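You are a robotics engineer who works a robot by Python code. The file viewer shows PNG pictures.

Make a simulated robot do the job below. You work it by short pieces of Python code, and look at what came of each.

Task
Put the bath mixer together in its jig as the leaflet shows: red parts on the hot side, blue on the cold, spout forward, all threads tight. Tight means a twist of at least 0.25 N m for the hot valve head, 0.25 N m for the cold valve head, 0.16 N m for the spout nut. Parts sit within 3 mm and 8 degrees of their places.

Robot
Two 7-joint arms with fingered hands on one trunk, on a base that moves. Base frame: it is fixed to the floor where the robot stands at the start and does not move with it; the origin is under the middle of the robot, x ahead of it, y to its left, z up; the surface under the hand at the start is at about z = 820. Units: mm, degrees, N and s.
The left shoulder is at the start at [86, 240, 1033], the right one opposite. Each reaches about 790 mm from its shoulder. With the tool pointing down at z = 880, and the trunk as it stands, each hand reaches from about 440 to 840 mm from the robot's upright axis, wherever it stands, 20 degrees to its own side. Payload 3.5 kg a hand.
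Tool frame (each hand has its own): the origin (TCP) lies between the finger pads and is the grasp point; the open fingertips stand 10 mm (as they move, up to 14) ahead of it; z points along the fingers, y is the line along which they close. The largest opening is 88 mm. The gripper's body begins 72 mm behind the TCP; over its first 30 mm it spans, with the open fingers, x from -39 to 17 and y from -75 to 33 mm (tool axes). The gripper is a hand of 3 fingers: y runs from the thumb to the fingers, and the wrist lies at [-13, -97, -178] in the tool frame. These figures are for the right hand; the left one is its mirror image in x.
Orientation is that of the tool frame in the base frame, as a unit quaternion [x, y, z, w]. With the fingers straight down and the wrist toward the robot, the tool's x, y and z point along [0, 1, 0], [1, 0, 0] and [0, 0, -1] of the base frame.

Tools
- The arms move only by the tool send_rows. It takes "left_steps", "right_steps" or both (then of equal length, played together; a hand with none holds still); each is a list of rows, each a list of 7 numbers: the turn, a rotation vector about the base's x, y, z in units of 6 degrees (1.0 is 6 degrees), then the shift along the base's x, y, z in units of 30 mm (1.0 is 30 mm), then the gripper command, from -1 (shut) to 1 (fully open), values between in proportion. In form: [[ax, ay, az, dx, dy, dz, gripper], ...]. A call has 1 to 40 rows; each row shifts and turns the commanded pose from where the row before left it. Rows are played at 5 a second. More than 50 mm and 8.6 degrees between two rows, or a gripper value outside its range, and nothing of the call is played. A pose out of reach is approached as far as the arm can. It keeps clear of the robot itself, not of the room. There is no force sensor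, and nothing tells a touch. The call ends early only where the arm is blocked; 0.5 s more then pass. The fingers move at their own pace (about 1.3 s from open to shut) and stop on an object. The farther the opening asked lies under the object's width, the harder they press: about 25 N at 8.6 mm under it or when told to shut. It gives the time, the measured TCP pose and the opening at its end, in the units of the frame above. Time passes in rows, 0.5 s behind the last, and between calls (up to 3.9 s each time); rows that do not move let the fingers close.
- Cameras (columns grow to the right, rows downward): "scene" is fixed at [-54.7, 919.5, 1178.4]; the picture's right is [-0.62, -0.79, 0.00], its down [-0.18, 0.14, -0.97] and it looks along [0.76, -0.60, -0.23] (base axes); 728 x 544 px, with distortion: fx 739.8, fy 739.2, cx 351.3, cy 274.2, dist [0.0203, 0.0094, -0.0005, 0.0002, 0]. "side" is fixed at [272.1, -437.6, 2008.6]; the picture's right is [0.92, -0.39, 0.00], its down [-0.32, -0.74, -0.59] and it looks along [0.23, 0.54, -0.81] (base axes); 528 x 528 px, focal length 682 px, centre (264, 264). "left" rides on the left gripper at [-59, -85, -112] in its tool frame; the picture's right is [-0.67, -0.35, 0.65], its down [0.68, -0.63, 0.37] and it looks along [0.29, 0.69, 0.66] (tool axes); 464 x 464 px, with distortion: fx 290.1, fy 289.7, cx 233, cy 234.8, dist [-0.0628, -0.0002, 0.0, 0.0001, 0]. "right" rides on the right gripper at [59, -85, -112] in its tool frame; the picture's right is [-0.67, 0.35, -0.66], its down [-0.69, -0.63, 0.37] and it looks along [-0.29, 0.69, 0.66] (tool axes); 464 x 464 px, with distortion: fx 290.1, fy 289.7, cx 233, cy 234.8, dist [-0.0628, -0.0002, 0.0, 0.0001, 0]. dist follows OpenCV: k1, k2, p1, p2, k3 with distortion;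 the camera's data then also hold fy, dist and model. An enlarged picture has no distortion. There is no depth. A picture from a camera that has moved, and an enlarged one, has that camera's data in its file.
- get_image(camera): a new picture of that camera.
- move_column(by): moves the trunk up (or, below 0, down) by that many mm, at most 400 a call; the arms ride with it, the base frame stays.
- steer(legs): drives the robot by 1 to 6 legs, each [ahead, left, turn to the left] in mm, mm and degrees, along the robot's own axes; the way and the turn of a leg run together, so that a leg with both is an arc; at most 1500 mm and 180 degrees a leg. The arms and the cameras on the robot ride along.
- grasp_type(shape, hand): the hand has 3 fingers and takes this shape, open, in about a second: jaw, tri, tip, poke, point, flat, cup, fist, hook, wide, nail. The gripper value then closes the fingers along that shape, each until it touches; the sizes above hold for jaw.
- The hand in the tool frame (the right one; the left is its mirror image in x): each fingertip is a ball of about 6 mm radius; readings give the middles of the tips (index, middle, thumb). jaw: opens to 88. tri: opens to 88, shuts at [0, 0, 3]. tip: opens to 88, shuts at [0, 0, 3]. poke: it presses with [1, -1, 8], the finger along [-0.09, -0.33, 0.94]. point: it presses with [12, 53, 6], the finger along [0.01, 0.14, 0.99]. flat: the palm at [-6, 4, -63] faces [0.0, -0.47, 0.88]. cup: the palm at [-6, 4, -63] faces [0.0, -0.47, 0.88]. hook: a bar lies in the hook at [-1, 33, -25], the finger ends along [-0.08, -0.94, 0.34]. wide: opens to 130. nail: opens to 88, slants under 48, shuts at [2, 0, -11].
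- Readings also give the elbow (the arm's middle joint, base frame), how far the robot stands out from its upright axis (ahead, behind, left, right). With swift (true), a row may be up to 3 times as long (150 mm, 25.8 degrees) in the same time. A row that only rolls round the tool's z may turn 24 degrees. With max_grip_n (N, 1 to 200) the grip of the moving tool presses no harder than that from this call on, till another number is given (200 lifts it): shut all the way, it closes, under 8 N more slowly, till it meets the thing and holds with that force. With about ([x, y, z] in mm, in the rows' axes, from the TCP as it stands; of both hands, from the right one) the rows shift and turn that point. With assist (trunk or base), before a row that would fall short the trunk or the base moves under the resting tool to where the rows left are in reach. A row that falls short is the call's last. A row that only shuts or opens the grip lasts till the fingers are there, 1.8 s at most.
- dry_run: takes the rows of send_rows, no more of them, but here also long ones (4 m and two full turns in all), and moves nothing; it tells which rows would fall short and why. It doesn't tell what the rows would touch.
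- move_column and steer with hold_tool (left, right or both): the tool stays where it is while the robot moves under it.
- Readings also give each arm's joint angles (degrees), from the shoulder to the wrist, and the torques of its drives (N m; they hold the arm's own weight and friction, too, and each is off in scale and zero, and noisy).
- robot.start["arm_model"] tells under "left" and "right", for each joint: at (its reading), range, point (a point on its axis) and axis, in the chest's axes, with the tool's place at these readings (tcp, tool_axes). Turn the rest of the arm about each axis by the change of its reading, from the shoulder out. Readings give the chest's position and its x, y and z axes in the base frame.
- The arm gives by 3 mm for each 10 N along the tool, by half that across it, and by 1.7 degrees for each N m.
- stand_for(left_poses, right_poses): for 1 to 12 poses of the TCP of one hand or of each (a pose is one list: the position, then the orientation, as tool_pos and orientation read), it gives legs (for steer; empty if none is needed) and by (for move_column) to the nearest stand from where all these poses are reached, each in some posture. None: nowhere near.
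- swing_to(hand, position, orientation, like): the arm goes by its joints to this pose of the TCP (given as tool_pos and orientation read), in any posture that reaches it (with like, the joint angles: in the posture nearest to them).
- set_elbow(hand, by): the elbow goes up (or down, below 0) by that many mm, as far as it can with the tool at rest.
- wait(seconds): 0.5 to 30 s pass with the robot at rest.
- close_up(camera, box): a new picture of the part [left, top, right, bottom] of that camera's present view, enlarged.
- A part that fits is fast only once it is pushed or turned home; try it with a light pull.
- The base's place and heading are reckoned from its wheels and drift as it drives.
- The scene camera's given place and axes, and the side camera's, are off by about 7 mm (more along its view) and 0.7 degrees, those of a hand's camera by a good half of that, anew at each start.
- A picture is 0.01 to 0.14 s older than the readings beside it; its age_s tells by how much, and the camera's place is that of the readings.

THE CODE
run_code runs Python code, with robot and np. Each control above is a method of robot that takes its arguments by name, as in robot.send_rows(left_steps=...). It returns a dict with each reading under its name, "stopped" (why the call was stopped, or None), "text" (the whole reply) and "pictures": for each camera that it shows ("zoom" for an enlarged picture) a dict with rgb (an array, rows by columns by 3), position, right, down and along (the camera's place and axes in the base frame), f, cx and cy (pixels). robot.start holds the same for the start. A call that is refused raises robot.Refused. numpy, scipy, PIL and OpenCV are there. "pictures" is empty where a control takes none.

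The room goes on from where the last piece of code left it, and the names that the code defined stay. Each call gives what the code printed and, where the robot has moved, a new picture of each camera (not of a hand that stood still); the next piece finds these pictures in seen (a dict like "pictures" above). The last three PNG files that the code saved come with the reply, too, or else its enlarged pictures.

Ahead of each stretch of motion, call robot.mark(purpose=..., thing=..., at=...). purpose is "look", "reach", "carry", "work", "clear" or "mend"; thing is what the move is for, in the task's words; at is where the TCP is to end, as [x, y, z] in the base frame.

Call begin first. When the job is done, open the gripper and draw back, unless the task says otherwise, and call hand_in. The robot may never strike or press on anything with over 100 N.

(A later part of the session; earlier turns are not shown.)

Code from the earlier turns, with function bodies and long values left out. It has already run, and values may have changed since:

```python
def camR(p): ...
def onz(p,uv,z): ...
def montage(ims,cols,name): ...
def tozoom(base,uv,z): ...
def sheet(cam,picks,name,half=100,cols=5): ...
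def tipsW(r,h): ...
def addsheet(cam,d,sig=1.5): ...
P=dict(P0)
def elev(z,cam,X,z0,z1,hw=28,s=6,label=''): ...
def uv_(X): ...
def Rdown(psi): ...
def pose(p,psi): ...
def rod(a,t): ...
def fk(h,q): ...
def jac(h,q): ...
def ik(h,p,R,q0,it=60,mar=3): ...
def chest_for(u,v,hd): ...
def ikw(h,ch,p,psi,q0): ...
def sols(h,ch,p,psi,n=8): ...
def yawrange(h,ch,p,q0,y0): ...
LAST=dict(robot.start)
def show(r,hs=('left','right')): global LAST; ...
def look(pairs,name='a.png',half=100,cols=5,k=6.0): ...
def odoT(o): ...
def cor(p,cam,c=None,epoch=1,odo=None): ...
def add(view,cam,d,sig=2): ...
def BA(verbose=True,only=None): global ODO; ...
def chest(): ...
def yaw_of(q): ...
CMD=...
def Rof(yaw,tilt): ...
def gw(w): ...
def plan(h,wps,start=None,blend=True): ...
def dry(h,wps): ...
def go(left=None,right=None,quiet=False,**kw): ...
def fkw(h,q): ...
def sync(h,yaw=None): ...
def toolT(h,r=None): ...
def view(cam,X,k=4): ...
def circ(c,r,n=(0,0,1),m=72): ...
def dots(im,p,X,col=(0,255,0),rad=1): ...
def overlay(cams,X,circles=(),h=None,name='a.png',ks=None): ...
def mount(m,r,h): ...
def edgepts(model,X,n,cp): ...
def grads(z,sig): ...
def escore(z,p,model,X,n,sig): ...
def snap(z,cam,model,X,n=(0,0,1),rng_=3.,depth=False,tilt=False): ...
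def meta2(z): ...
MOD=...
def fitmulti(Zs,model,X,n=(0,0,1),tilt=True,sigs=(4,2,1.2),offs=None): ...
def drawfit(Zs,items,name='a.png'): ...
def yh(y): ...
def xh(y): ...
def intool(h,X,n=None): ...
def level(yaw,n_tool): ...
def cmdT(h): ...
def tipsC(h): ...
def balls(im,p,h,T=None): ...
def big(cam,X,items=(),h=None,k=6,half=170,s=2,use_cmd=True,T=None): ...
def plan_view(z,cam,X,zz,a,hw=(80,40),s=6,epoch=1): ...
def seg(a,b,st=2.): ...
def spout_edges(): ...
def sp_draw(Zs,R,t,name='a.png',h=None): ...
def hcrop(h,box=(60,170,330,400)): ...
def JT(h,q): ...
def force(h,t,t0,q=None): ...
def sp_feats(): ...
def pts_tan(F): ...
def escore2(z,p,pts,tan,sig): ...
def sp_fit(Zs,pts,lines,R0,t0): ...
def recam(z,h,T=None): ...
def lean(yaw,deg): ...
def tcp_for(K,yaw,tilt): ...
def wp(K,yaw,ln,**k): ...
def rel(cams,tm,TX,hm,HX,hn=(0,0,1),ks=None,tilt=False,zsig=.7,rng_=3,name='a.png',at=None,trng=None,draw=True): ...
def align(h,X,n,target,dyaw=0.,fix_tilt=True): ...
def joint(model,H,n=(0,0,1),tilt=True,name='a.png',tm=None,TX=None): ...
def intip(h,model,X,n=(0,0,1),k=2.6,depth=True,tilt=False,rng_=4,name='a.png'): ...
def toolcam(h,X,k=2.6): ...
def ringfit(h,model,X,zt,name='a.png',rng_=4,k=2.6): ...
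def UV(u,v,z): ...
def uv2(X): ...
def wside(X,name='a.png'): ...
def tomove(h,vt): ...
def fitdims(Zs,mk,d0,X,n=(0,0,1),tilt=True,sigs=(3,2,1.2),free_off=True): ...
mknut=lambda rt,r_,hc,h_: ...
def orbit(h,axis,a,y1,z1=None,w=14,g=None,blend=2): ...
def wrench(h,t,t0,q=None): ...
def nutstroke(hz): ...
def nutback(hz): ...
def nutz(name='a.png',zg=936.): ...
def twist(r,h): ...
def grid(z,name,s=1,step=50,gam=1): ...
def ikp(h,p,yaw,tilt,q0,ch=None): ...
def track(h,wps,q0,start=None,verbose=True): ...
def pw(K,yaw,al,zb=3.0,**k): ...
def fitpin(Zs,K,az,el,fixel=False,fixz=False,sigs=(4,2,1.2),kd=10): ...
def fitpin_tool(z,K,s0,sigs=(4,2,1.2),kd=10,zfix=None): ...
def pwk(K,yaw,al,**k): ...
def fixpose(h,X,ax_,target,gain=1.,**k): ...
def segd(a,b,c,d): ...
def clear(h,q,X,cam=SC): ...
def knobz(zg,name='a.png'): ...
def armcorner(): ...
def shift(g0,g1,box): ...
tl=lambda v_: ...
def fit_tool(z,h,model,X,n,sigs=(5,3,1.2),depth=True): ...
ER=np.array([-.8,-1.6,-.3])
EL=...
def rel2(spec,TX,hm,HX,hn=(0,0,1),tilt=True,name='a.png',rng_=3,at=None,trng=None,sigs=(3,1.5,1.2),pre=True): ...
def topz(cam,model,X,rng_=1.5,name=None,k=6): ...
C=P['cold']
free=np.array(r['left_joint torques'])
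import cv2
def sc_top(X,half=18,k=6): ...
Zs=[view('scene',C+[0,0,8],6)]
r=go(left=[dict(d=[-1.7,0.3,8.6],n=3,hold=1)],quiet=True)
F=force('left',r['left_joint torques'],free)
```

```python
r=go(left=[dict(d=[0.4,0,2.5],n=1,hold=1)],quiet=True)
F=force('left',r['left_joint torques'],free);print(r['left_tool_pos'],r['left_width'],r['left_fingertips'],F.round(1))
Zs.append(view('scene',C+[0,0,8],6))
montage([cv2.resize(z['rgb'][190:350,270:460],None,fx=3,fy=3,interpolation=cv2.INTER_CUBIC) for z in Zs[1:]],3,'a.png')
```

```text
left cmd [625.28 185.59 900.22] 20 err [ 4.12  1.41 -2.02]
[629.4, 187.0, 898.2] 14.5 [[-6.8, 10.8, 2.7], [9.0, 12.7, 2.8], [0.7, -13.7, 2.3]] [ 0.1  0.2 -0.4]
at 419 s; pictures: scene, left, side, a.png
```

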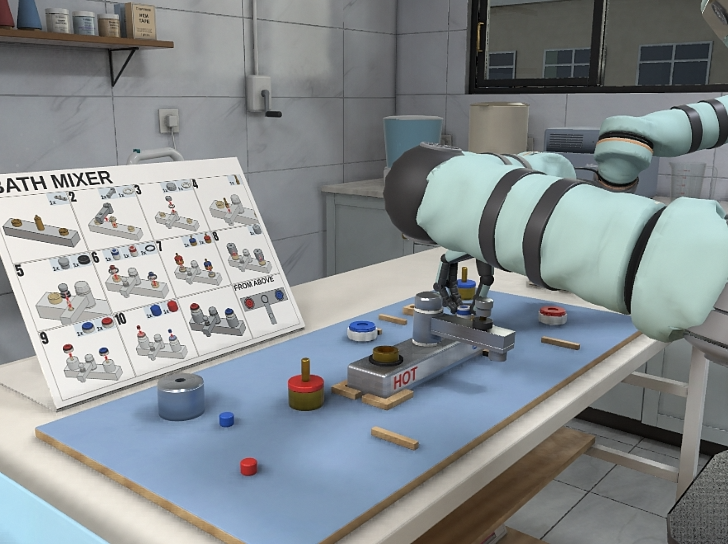

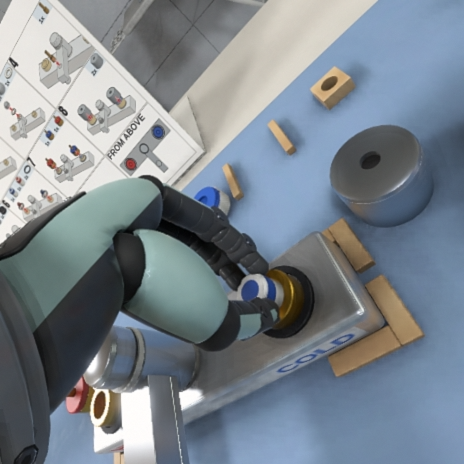

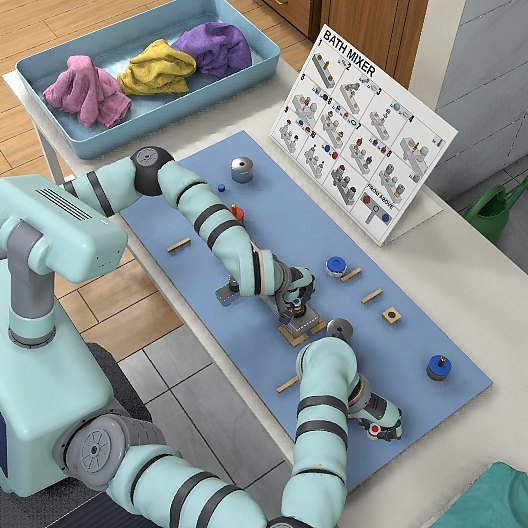

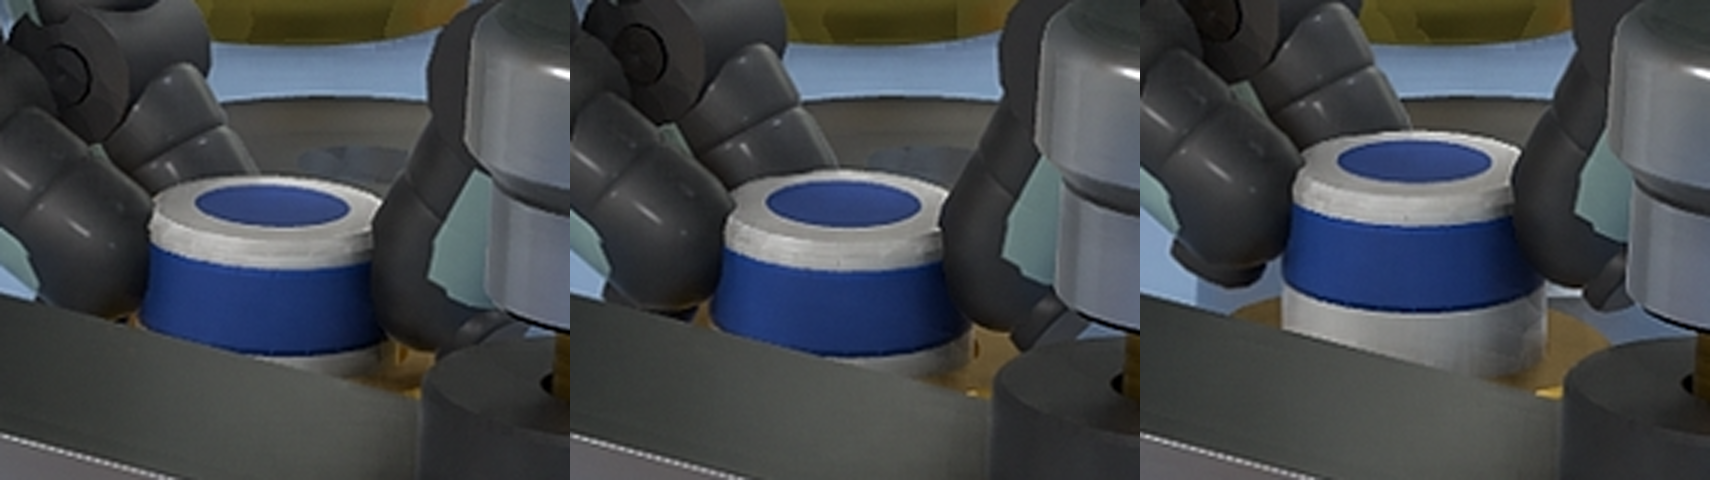

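```python
H=P['hot'];V=P['vhR'];VB=P['vhB']
Zs={'scene':view('scene',V+[0,0,-28],6)}
z=Zs['scene'];
zb=view('side',VB+[0,0,-28],6);zr=view('side',V+[0,0,-28],6)
montage([cv2.resize(z['rgb'][60:500,164:564],None,fx=2,fy=2,interpolation=cv2.INTER_CUBIC),cv2.resize(zb['rgb'][154:374,164:364],None,fx=4,fy=4,interpolation=cv2.INTER_CUBIC)],2,'a.png')
qL=LAST['left_joint angles']
def chain(h,wps,q0,start=None):
    s=dict(start or CMD[h]);q=np.array(q0,float);okk=True
    for w in wps:
        e=dict(p=np.array(w.get('p',s['p']),float),yaw=w.get('yaw',s['yaw']),tilt=np.array(w.get('tilt',s['tilt']),float))
        for f in np.linspace(0,1,9)[1:]:
            q,ok=ikp(h,s['p']+(e['p']-s['p'])*f,s['yaw']+(e['yaw']-s['yaw'])*f,s['tilt']+(e['tilt']-s['tilt'])*f,q);okk&=ok
        s=e
    return q,okk
for p,y in [((640,490,985),25),((640,510,960),25),((640,520,950),40),((610,520,950),10),((610,540,950),30),((650,500,950),0),((560,500,990),30),((540,478,1000),32)]:
    q,ok=chain('left',[dict(p=[620,300,970]),dict(p=p,yaw=y)],qL);pts=fkw('left',q)[2]
    print(p,y,ok,'clear',round(clear('left',q,H+[0,0,10])),'elbow',pts[3].round(),'wrist',pts[5].round(),'cam',(np.array(p)+Rof(y,np.zeros(3)).apply([-59,-85,-112])).round())
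qR=LAST['right_joint angles']
for y in [-20,0,20,40,60]:
    q,ok=chain('right',[dict(p=[620,100,975],yaw=-20),dict(p=H+[0,0,40],yaw=y)],qR);pts=fkw('right',q)[2]
    print(y,ok,q.round(),'elbow',pts[3].round(),'wrist',pts[5].round(),'cam',(H+[0,0,40]+Rof(y,np.zeros(3)).apply([59,-85,-112])).round(),'side clear',round(clear('right',q,H,cam=np.array([272.1,-437.6,2008.6]))))
```

```text
(640, 490, 985) 25 True clear 75 elbow [ 330.  641. 1108.] wrist [ 547.  461. 1163.] cam [ 588.  401. 1097.]
(640, 510, 960) 25 True clear 61 elbow [ 320.  652. 1095.] wrist [ 547.  481. 1138.] cam [ 588.  421. 1072.]
(640, 520, 950) 40 True clear 72 elbow [ 330.  642. 1105.] wrist [ 558.  467. 1128.] cam [ 613.  420. 1062.]
(610, 520, 950) 10 True clear 38 elbow [ 280.  679. 1083.] wrist [ 512.  516. 1128.] cam [ 537.  447. 1062.]
(610, 540, 950) 30 True clear 54 elbow [ 289.  671. 1099.] wrist [ 520.  503. 1128.] cam [ 566.  446. 1062.]
(650, 500, 950) 0 True clear 34 elbow [ 315.  660. 1066.] wrist [ 553.  513. 1128.] cam [ 565.  441. 1062.]
(560, 500, 990) 30 True clear 79 elbow [ 275.  671. 1131.] wrist [ 470.  463. 1168.] cam [ 516.  406. 1102.]
(540, 478, 1000) 32 True clear 94 elbow [ 278.  664. 1146.] wrist [ 451.  437. 1178.] cam [ 499.  383. 1112.]
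-20 True [ 134.   15. -100.   75. -124.  105.  -97.] elbow [ 471.  108. 1174.] wrist [ 495.  385. 1101.] cam [ 531.  448. 1036.] side clear 35
0 True [ 132.   22.  -97.   85. -126.   93. -104.] elbow [ 488.   74. 1177.] wrist [ 494.  351. 1101.] cam [ 506.  423. 1036.] side clear 26
20 True [ 129.   29.  -95.   92. -126.   80. -114.] elbow [ 504.   40. 1172.] wrist [ 504.  319. 1101.] cam [ 491.  390. 1036.] side clear 15
40 True [ 126.   34.  -93.   94. -122.   67. -130.] elbow [ 515.   11. 1161.] wrist [ 525.  292. 1101.] cam [ 488.  354. 1036.] side clear 8
60 True [ 122.   37.  -90.   92. -109.   56. -154.] elbow [ 523.   -9. 1148.] wrist [ 553.  273. 1101.] cam [ 497.  320. 1036.] side clear 20
at 419 s; pictures: a.png
```

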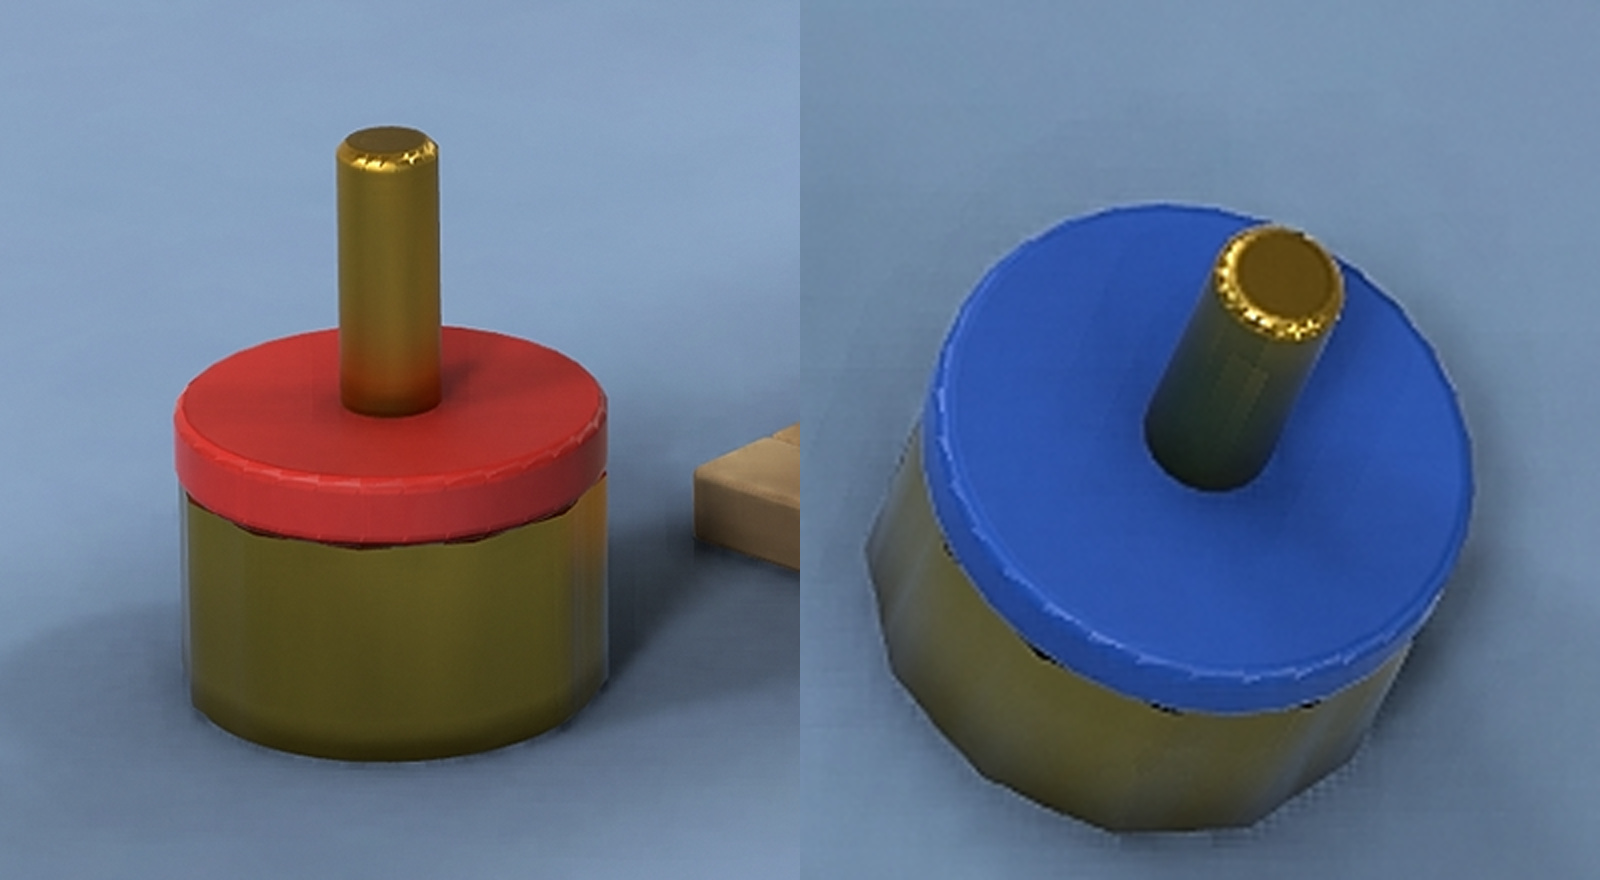

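```python
mkvh=lambda a,r,b,c,r2:[('c',0,3.9,'all'),('s',-2,-a+4,5),('c',-a,5,'near'),('c',-a,r-.7,'far'),('s',-a-1.2,-b+.5,r),('c',-b,r,'near'),('c',-c,r2,'near'),('s',-b-2,-c+1,r2)]
for nm,Zs,X in (('R',{'scene':view('scene',V+[0,0,-28],6),'side':view('side',V+[0,0,-28],6)},V),('B',{'scene':view('scene',VB+[0,0,-28],6),'side':view('side',VB+[0,0,-28],6)},VB)):
    Y,n,d=fitdims(Zs,mkvh,[26,21,32.5,54.7,20.6],X,tilt=False)
    print(nm,Y.round(2),d.round(2));drawfit(Zs,[(mkvh(*d),Y,n)],nm+'.png')
```

```text
R [611.33 467.72 888.68] [26.44 20.87 32.57 55.49 19.77]
B [829.22 -26.13 888.71] [26.51 20.95 33.2  55.24 20.44]
at 419 s; pictures: R.png, B.png
```

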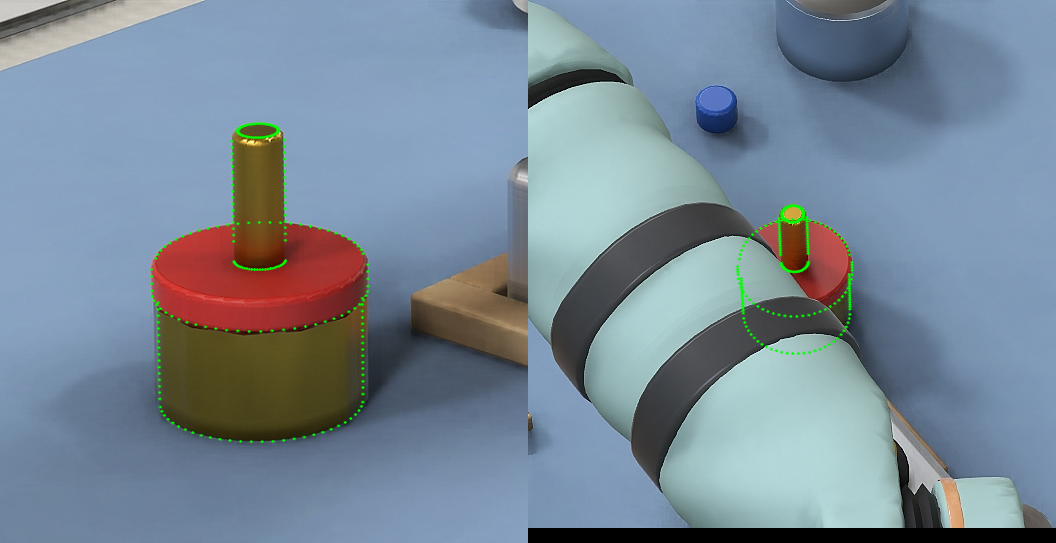

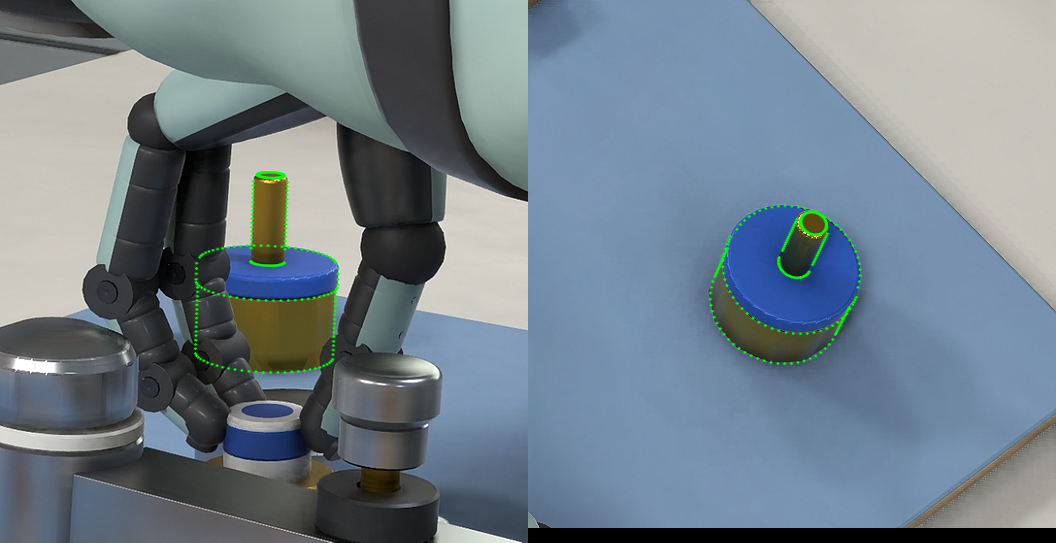

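```python
MOD['vh']=mkvh(26.3,20.9,33,55,20.4)
P['vhR']=V=np.array([611.0,467.5,888.6]);P['vhB']=VB=np.array([829.1,-26.1,888.6])
robot.mark(purpose='clear',thing='blue cartridge',at=[625,190,950])
r=go(left=[dict(d=[-0.4,0,-3.8],n=1),dict(g=gw(32),gnow=True,n=1,hold=1)],quiet=True)
print(r['left_width'])
if r['left_width']>24:
    robot.mark(purpose='reach',thing='red valve head',at=[608,466,857])
    a=np.array([1.0,1.2]);y=50
    tgt=V[:2]-(a[0]*xh(y)+a[1]*yh(y))[:2]-EL[:2]
    r=go(left=[dict(p=[625,186,930],n=2,via=True),dict(p=[624,205,972],yaw=24,g=gw(40),via=True),dict(p=[612,400,968],yaw=42,g=gw(62),via=True),dict(p=[*tgt,925],yaw=y,via=True),dict(p=[*tgt,888],v=22)])
    print(intip('left',MOD['vh'],V))
```

```text
left cmd [624.88 185.59 896.42] 20 err [ 2.92  1.11 -2.82]
32.2
t 424.4 stopped None
left [610.1, 465.8, 883.7] yaw 49.8 tilt [-0.18  0.19] w 59.0 tri tips [[-7.7, 37.6, 2.1], [6.8, 36.6, 3.2], [-0.3, -36.8, 1.9]]
   q [105.9, 60.5, -82.5, 107.3, 100.7, -114.2, 145.7] tq [14.84, 2.58, 4.21, -1.06, -0.44, -0.21, 0.04] elb [354.5, 623.8, 1101.2]
    left cmd [608.39 465.14 888.  ] 50 err [ 1.71  0.66 -4.3 ]
(array([ 0.44,  2.31, -2.79]), array([ 0.,  0., -1.]), array([0.38, 0.56, 0.73]))
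at 424 s; pictures: scene, left, side, a.png
```

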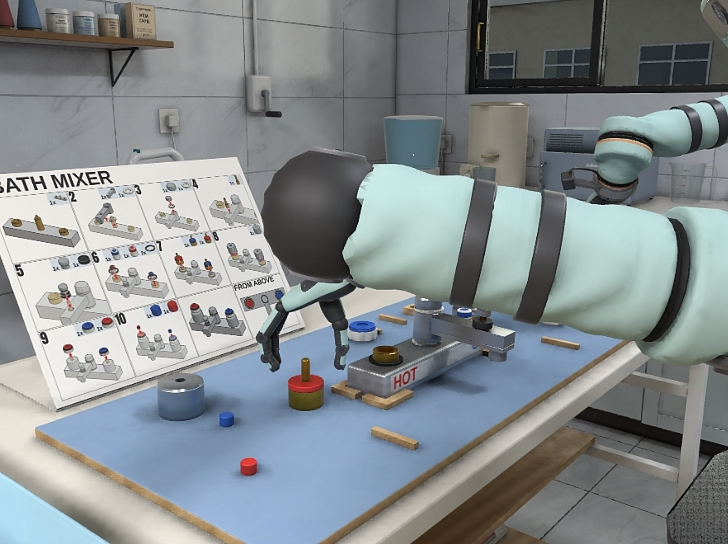

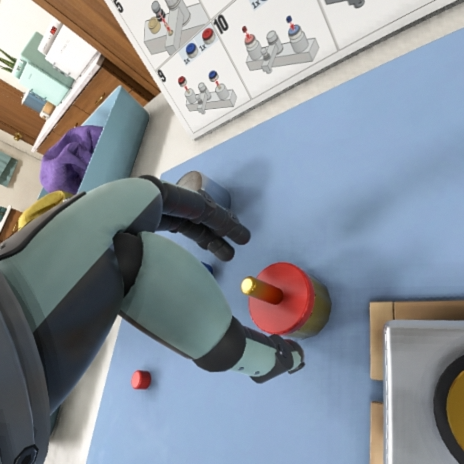

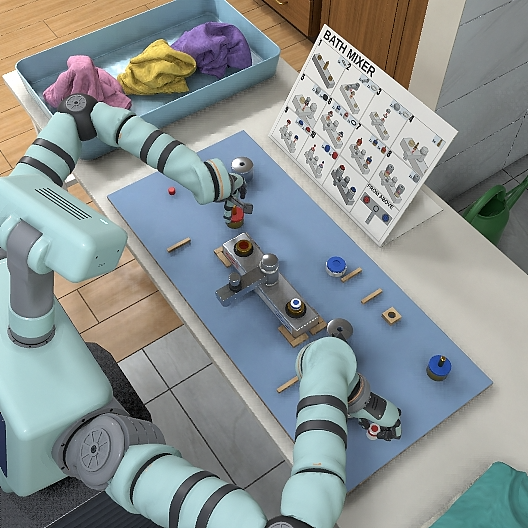

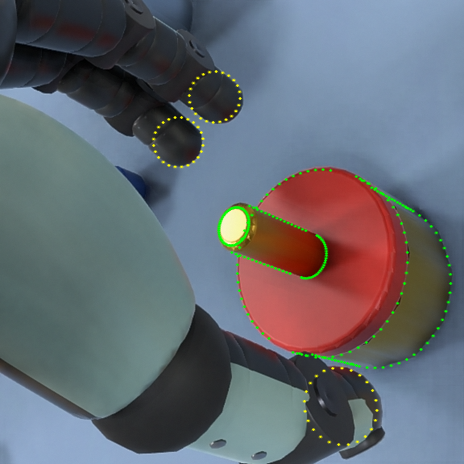

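```python
r=go(left=[dict(p=CMD['left']['p']+tomove('left',[-0.6,0.2,0])+[0,0,-31],v=16,g=gw(52)),dict(g=-1,gnow=True,n=1,hold=3)],max_grip_n=12)
print(intip('left',MOD['vh'],V,tilt=True,name='b.png'))
p,R=toolT('right');print(intip('right',MOD['cart'],p+[0,0,1.5],tilt=True))
```

```text
t 426.9 stopped None
left [612.9, 466.2, 853.6] yaw 49.8 tilt [-0.18  0.19] w 35.3 tri tips [[-7.1, 21.9, 2.8], [6.8, 24.1, 3.8], [-0.2, -23.6, 1.6]]
   q [102.5, 59.0, -83.3, 106.7, 96.0, -111.7, 145.9] tq [14.65, 2.65, 4.12, -0.63, -0.46, -0.18, 0.03] elb [357.9, 620.1, 1082.9]
    left cmd [608.98 464.91 857.  ] 50 err [ 3.92  1.29 -3.4 ]
(array([  3. ,   0.9, -31.4]), array([-0.01, -0.03, -1.  ]), array([0.45, 0.64, 0.62]))
(array([0.11, 0.67, 0.71]), array([ 0.02,  0.02, -1.  ]), array([-0.4 ,  0.54,  0.74]))
at 427 s; pictures: scene, left, side, b.png, a.png
```

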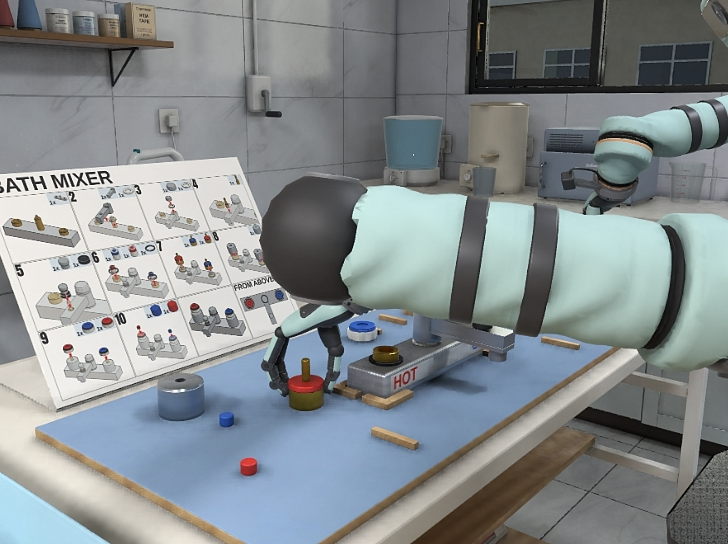

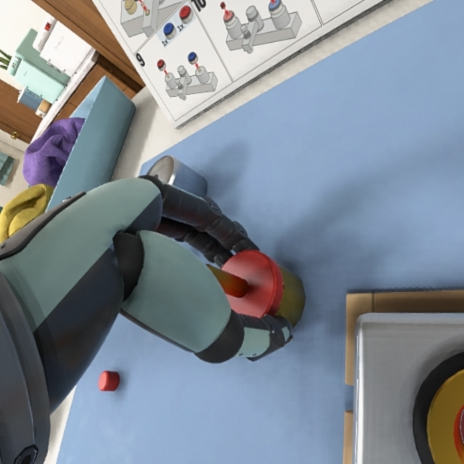

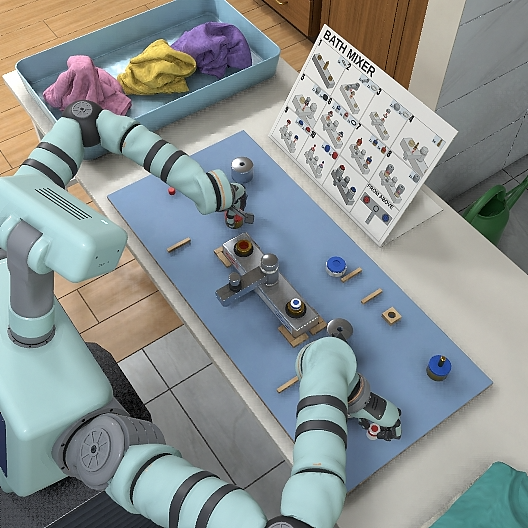

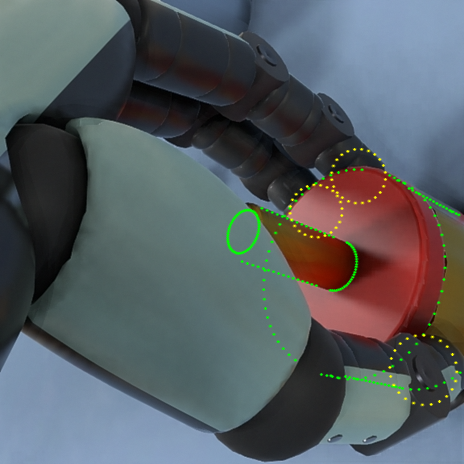

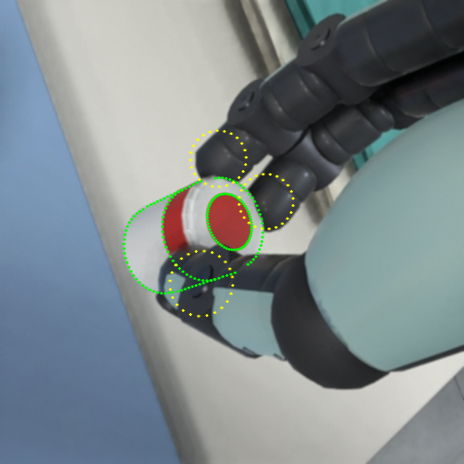

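```python
robot.mark(purpose='carry',thing='red cartridge',at=[592,365,895])
y=40;a=np.array([0.5,0.])
tg=H[:2]-(a[0]*xh(y)+a[1]*yh(y))[:2]-ER[:2]
Lw=[dict(d=[0,0,25],n=2,via=True),dict(p=[612,490,935],yaw=47,via=True),dict(p=[620,565,965],yaw=40,v=32)]
Rw=[dict(p=[628,-60,970],yaw=-35,via=True),dict(p=[612,270,980],yaw=28,via=True),dict(p=[595,355,965],yaw=y,via=True),dict(p=[*tg,935],via=True,n=2),dict(p=[*tg,913],n=2)]
dry('right',Rw)
r=go(left=Lw,right=Rw)
freeR=np.array(r['right_joint torques'])
print(rel2({'right':(MOD['boss'],2.8),'scene':(MOD['boss2'],6)},H,MOD['cart'],H+[0,0,30],name='d.png'))
```

```text
17 right hand would fall short: row 14, 15, 16 (row 14: the arm would meet the other arm; short by 4.0 mm and 0.0 degrees; another posture of the arm reaches the last pose; with assist the robot looks for a place from which the rows are in reach)
t 431.4 stopped None
left [625.0, 566.2, 960.9] yaw 40.1 tilt [-0.21  0.1 ] w 33.6 tri tips [[-7.1, 21.9, 2.8], [8.3, 22.5, 2.8], [-0.5, -23.6, 2.2]]
   q [104.2, 74.4, -71.7, 100.4, 100.0, -104.7, 110.9] tq [13.92, 3.11, 4.55, -1.38, -0.66, -0.07, 0.01] elb [297.8, 664.4, 1116.7]
right [591.2, 364.2, 912.5] yaw 40.1 tilt [-0.16  0.2 ] w 14.8 tri tips [[8.0, 12.5, 3.3], [-7.0, 12.9, 3.0], [1.0, -13.9, 1.5]]
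   q [126.2, 34.8, -94.3, 96.0, -122.0, 65.0, -127.3] tq [14.77, 3.09, 5.65, -1.79, -0.15, -0.32, 0.17] elb [515.3, 9.1, 1164.4]
    left cmd [620. 565. 965.] 40 err [ 5.   1.2 -4.1]
    right cmd [591.85 364.89 913.  ] 40 err [-0.65 -0.69 -0.5 ]
offs {'right': [0.6, 0.3, 0.4], 'scene': [0.1, 0.3, -0.3]} no tilt [-0.87  0.95 30.02] held-target [-0.84  0.76 30.22] tilt [ 2.4 -1.9]
(array([589.9 , 364.44, 913.83]), array([ 0.04, -0.03,  1.  ]))
at 431 s; pictures: scene, right, left, side, d.png
```

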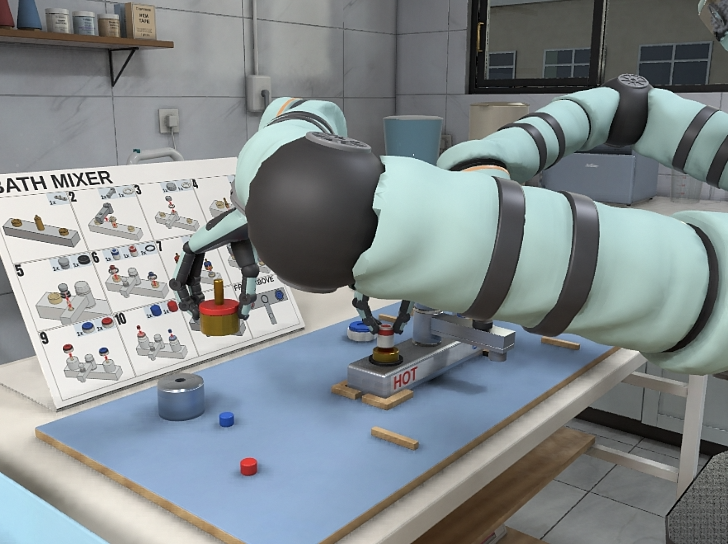

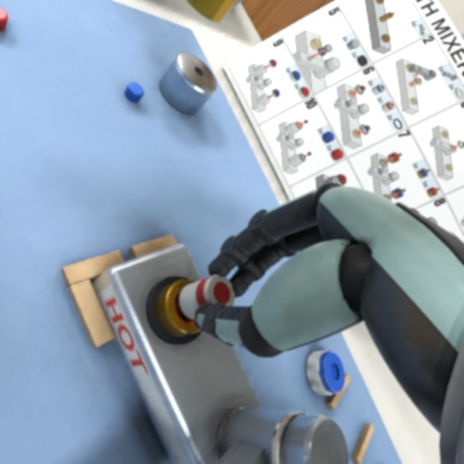

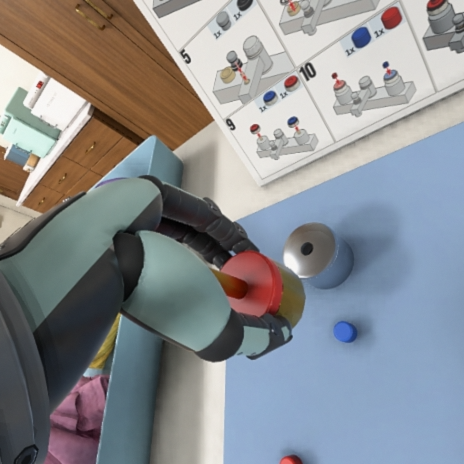

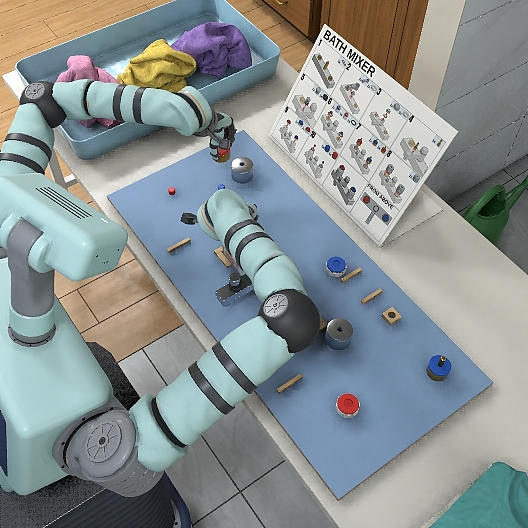

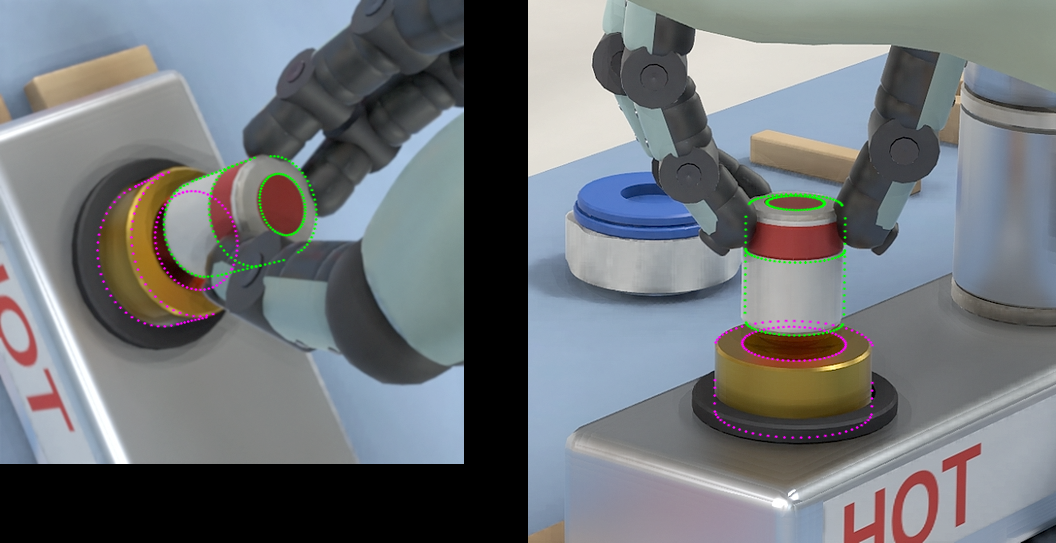

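```python
r=go(right=[dict(d=[0.6,-0.65,-3.2],n=1,hold=1)],quiet=True)
print(force('right',r['right_joint torques'],freeR).round(1))
print(rel2({'right':(MOD['boss'],2.8),'scene':(MOD['boss2'],6)},H,MOD['cart'],H+[0,0,27],tilt=False,name='d.png'))
```

```text
right cmd [592.45 364.24 909.8 ] 40 err [ 0.85 -0.24 -0.7 ]
[ 0.1  0.5 -0.1]
offs {'right': [-0.0, 1.1, 0.0], 'scene': [0.1, 0.3, -0.3]} no tilt [ 0.35 -0.2  27.28] held-target [ 0.34 -0.2  27.29] tilt [0. 0.]
(array([591.07, 363.47, 910.91]), array([0., 0., 1.]))
at 432 s; pictures: scene, right, side, d.png
```

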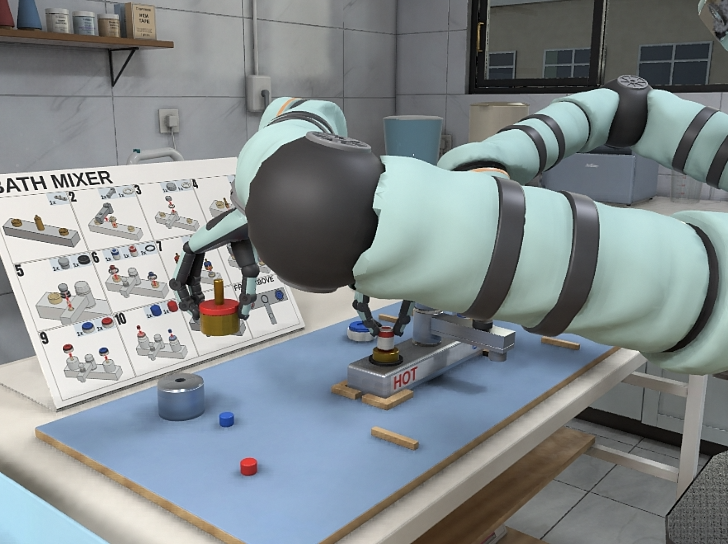

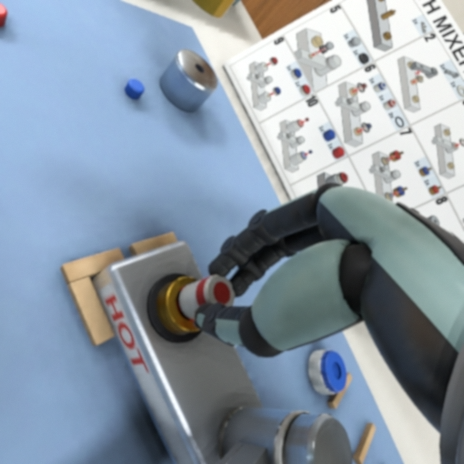

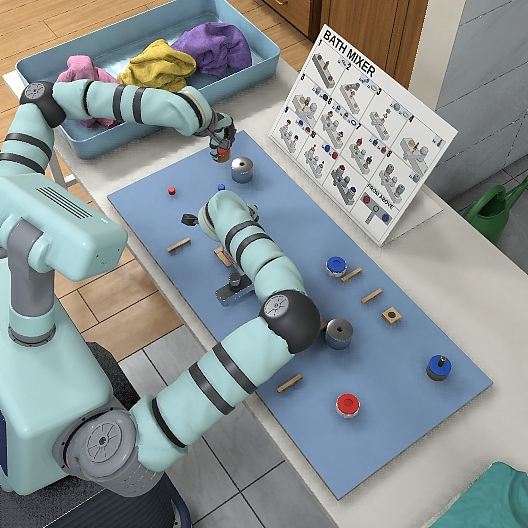

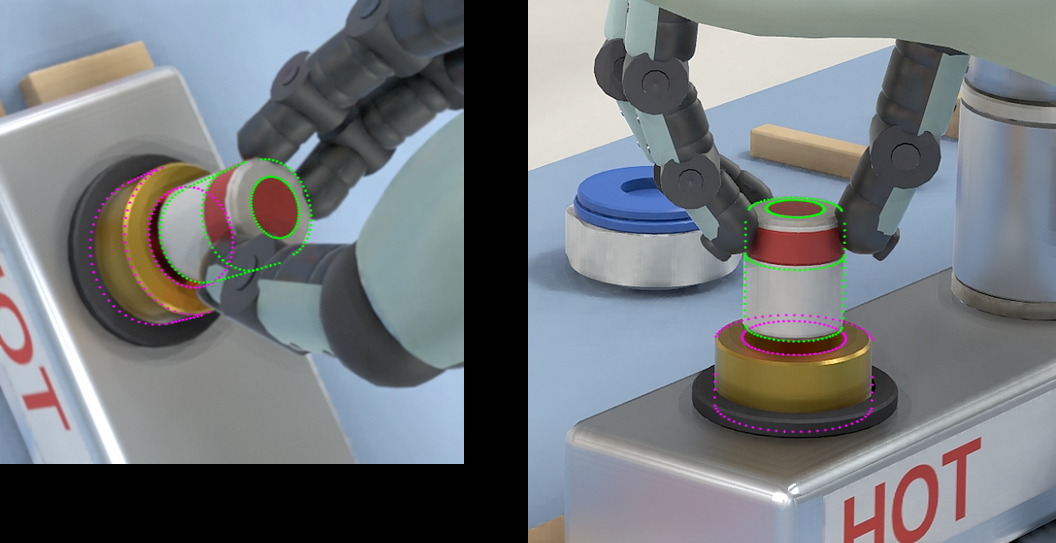

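```python
r=go(right=[dict(d=[-0.1,0.05,-6],n=2)],quiet=True)
F=force('right',r['right_joint torques'],freeR);print(F.round(1))
if F[2]>-3.5:
    r=go(right=[dict(d=[0,0,-9],n=2),dict(d=[0.3,0,-3.3],n=2)],quiet=True)
    F=force('right',r['right_joint torques'],freeR);print(F.round(1))
print(rel2({'right':(MOD['boss'],2.8),'scene':(MOD['boss2'],6)},H,MOD['cartt'],H+[0,0,11],tilt=False,name='d.png'))
```

```text
right cmd [592.35 364.29 903.8 ] 40 err [-1.35 -1.29 -0.8 ]
[-0.7 -0.1  0.8]
    right cmd [592.65 364.29 891.5 ] 40 err [-0.85 -0.79  1.2 ]
[-0.9 -0.3 -4. ]
offs {'right': [-0.0, 0.8, 0.0], 'scene': [0.0, 0.2, -0.3]} no tilt [-0.48  0.27 11.24] held-target [-1.17  0.1  11.63] tilt [0. 0.]
(array([589.57, 363.77, 895.25]), array([0., 0., 1.]))
at 434 s; pictures: scene, right, side, d.png
```

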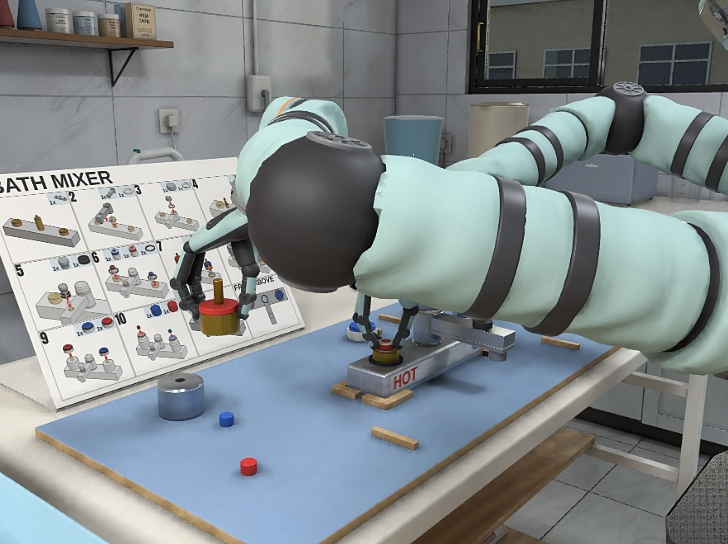

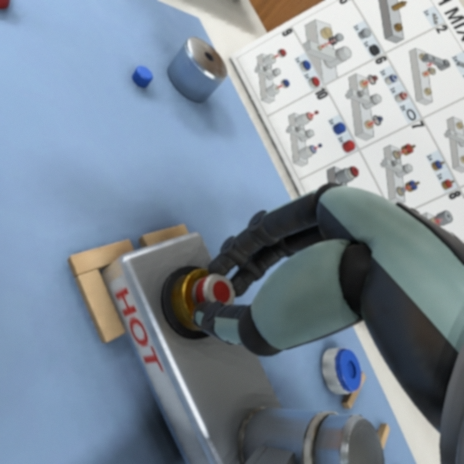

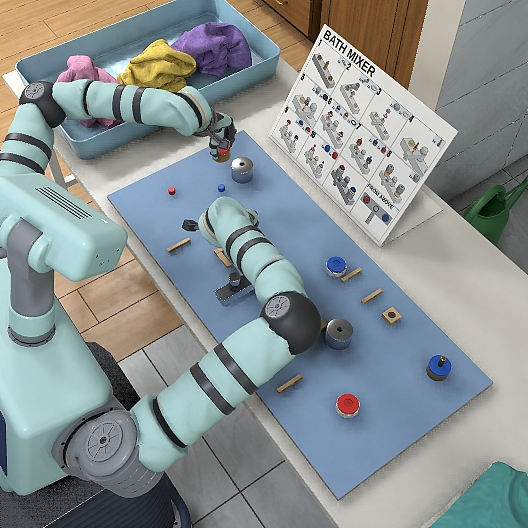

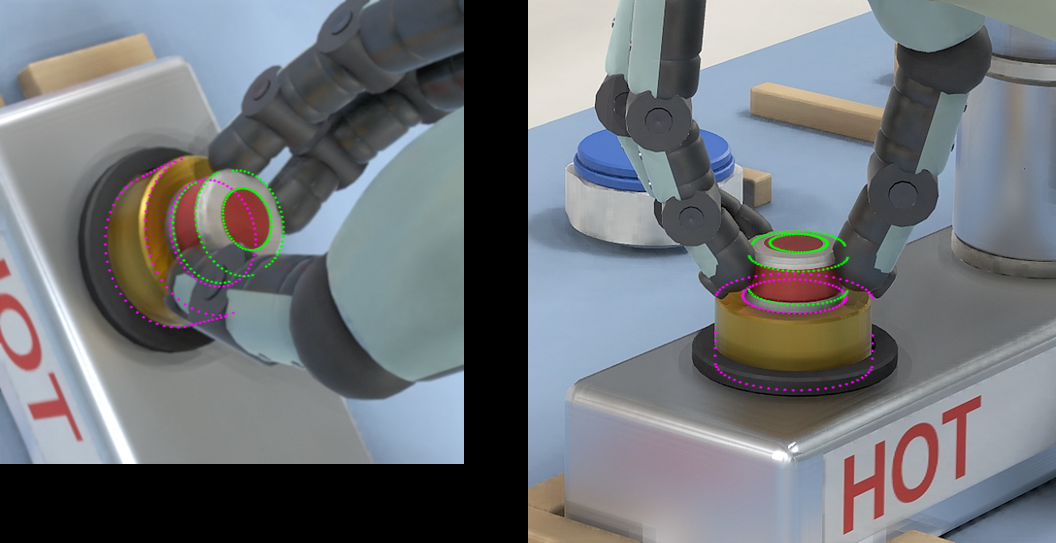

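```python
robot.mark(purpose='clear',thing='red cartridge',at=[592,364,950])
r=go(right=[dict(d=[0,0,2.2],n=1),dict(g=gw(32),gnow=True,n=1,hold=1)],quiet=True);print(r['right_width'])
if r['right_width']>24:
    robot.mark(purpose='carry',thing='red valve head',at=[588,362,905])
    yb=-25;a=np.array([0.,1.]);tb=VB[:2]-(a[0]*xh(yb)+a[1]*yh(yb))[:2]-ER[:2]
    Rw=[dict(d=[0,0,38],n=2,via=True),dict(p=[600,345,970],yaw=36,via=True,g=gw(40)),dict(p=[690,200,975],yaw=8,via=True,g=gw(55)),dict(p=[815,0,950],yaw=-22,via=True,g=gw(62)),dict(p=[*tb,915],yaw=yb,via=True),dict(p=[*tb,885],v=22)]
    y=62;a=np.array([1.2,0.]);tg=H[:2]-(a[0]*xh(y)+a[1]*yh(y))[:2]-EL[:2]
    Lw=[dict(n=1,hold=6),dict(p=[594,385,960],yaw=58,via=True),dict(p=[*tg,938],yaw=y,via=True),dict(p=[*tg,913.5],n=2)]
    dry('right',Rw)
    r=go(left=Lw,right=Rw)
    free=np.array(r['left_joint torques'])
    print(rel2({'left':(MOD['boss'],2.6),'scene':(MOD['boss2'],6)},H,MOD['vh'],H+[0,0,61.5],at=H+[0,0,18],name='d.png'))
    print(intip('right',MOD['vh'],VB))
```

```text
right cmd [592.65 364.29 893.7 ] 40 err [-1.15 -1.09 -0.6 ]
30.0
19 every row is in reach
t 440.3 stopped None
left [592.5, 364.4, 909.2] yaw 61.8 tilt [-0.22  0.06] w 33.5 tri tips [[-7.7, 21.4, 3.9], [7.1, 24.0, 2.5], [-0.7, -24.1, 1.7]]
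   q [125.5, 43.5, -97.5, 102.1, 122.3, -117.9, 171.0] tq [14.99, 3.02, 3.82, -2.8, -0.54, -0.3, 0.03] elb [397.5, 525.5, 1170.1]
right [827.2, -25.7, 885.7] yaw -24.7 tilt [ 0.16 -0.03] w 64.0 tri tips [[6.7, 36.4, 4.5], [-6.7, 35.3, 2.9], [-1.3, -37.5, 2.9]]
   q [116.5, 65.5, -108.9, 77.5, -124.6, 72.6, -119.3] tq [15.53, 1.44, 5.27, -1.67, -0.24, -0.3, 0.2] elb [503.7, -156.8, 1139.6]
    left cmd [589.19 362.31 913.5 ] 62 err [ 3.31  2.09 -4.3 ]
    right cmd [828.99 -24.08 885.  ] -25 err [-1.79 -1.62  0.7 ]
offs {'left': [0.7, -2.9, -2.1], 'scene': [0.4, -0.0, 0.9]} no tilt [-1.33  4.05 61.08] held-target [ 0.12  0.99 59.1 ] tilt [-0.1  0.9]
(array([590.85, 364.66, 942.72]), array([-0.  ,  0.02,  1.  ]))
(array([ 0.56,  1.1 , -2.5 ]), array([ 0.,  0., -1.]), array([-0.4 ,  0.56,  0.73]))
at 440 s; pictures: scene, right, left, side, d.png, a.png
```

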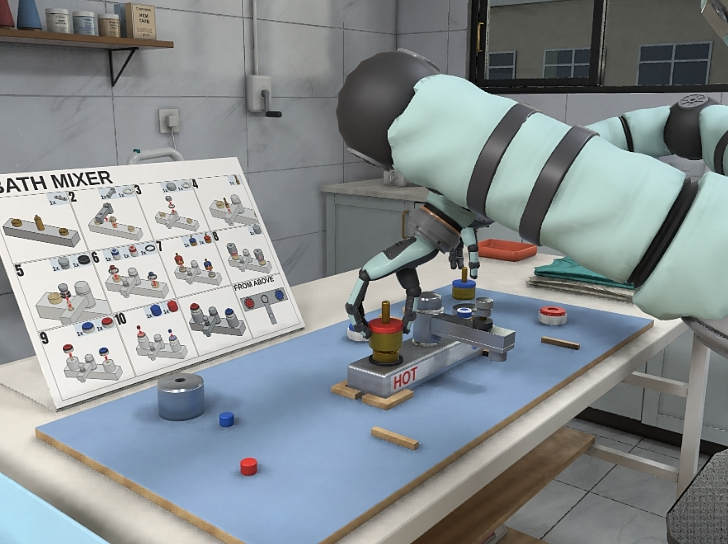

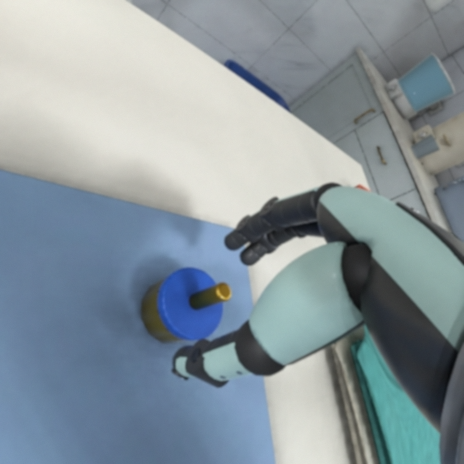

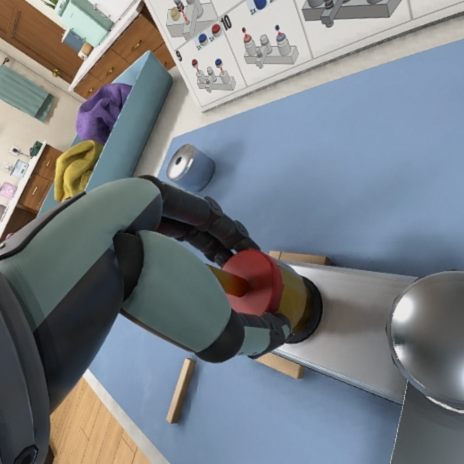

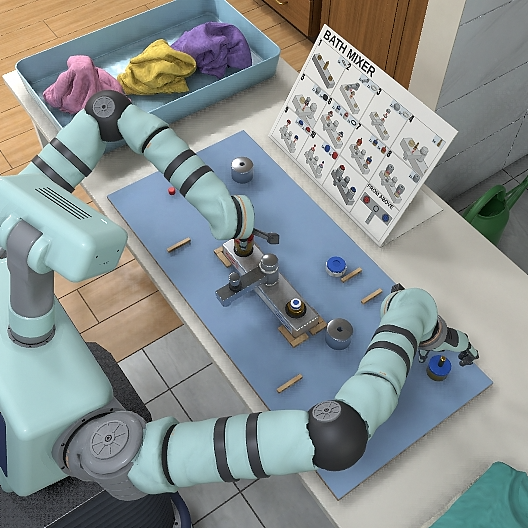

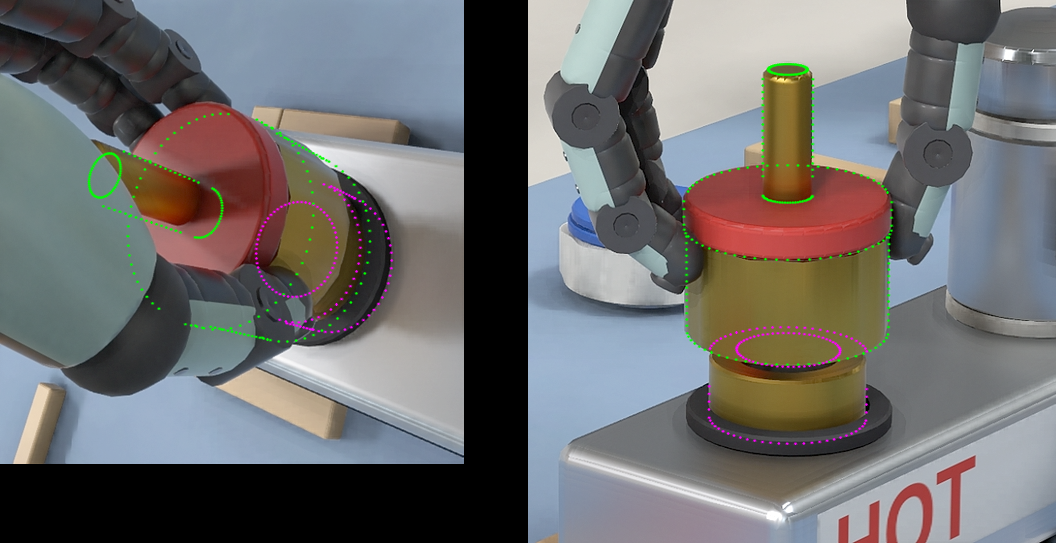

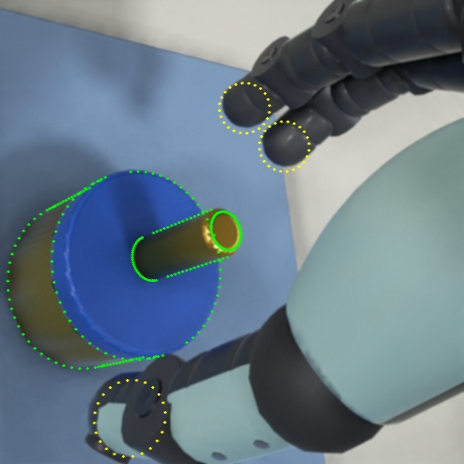

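```python
MOD['bossr']=[('c',-11.3,20.6,'near'),('c',-14.3,20.8,'near')]
MOD['bosss']=[('s',-3,-10,16),('c',-11.3,16.2,'near'),('c',-14.3,20.8,'near'),('c',-0.8,16,'near')]
print(rel2({'scene':(MOD['bosss'],6),'side':(MOD['bosss'],6)},H,MOD['vh'],H+[0,0,60],at=H+[0,0,18],name='d.png',rng_=2))
z=view('left',H+[0,0,8],3);z2=view('side',H+[0,0,15],6)
montage([cv2.resize(z['rgb'],None,fx=1.7,fy=1.7,interpolation=cv2.INTER_CUBIC),cv2.resize(z2['rgb'][164:364,164:364],None,fx=4,fy=4,interpolation=cv2.INTER_CUBIC)],2,'a.png')
```

```text
offs {'scene': [0.2, -0.0, 0.5], 'side': [-0.3, 0.3, 0.1]} no tilt [ 1.29  0.18 59.38] held-target [ 1.35  0.05 59.09] tilt [0.2 0.7]
(array([592.09, 363.72, 942.71]), array([0.  , 0.01, 1.  ]))
at 440 s; pictures: d.png, a.png
```

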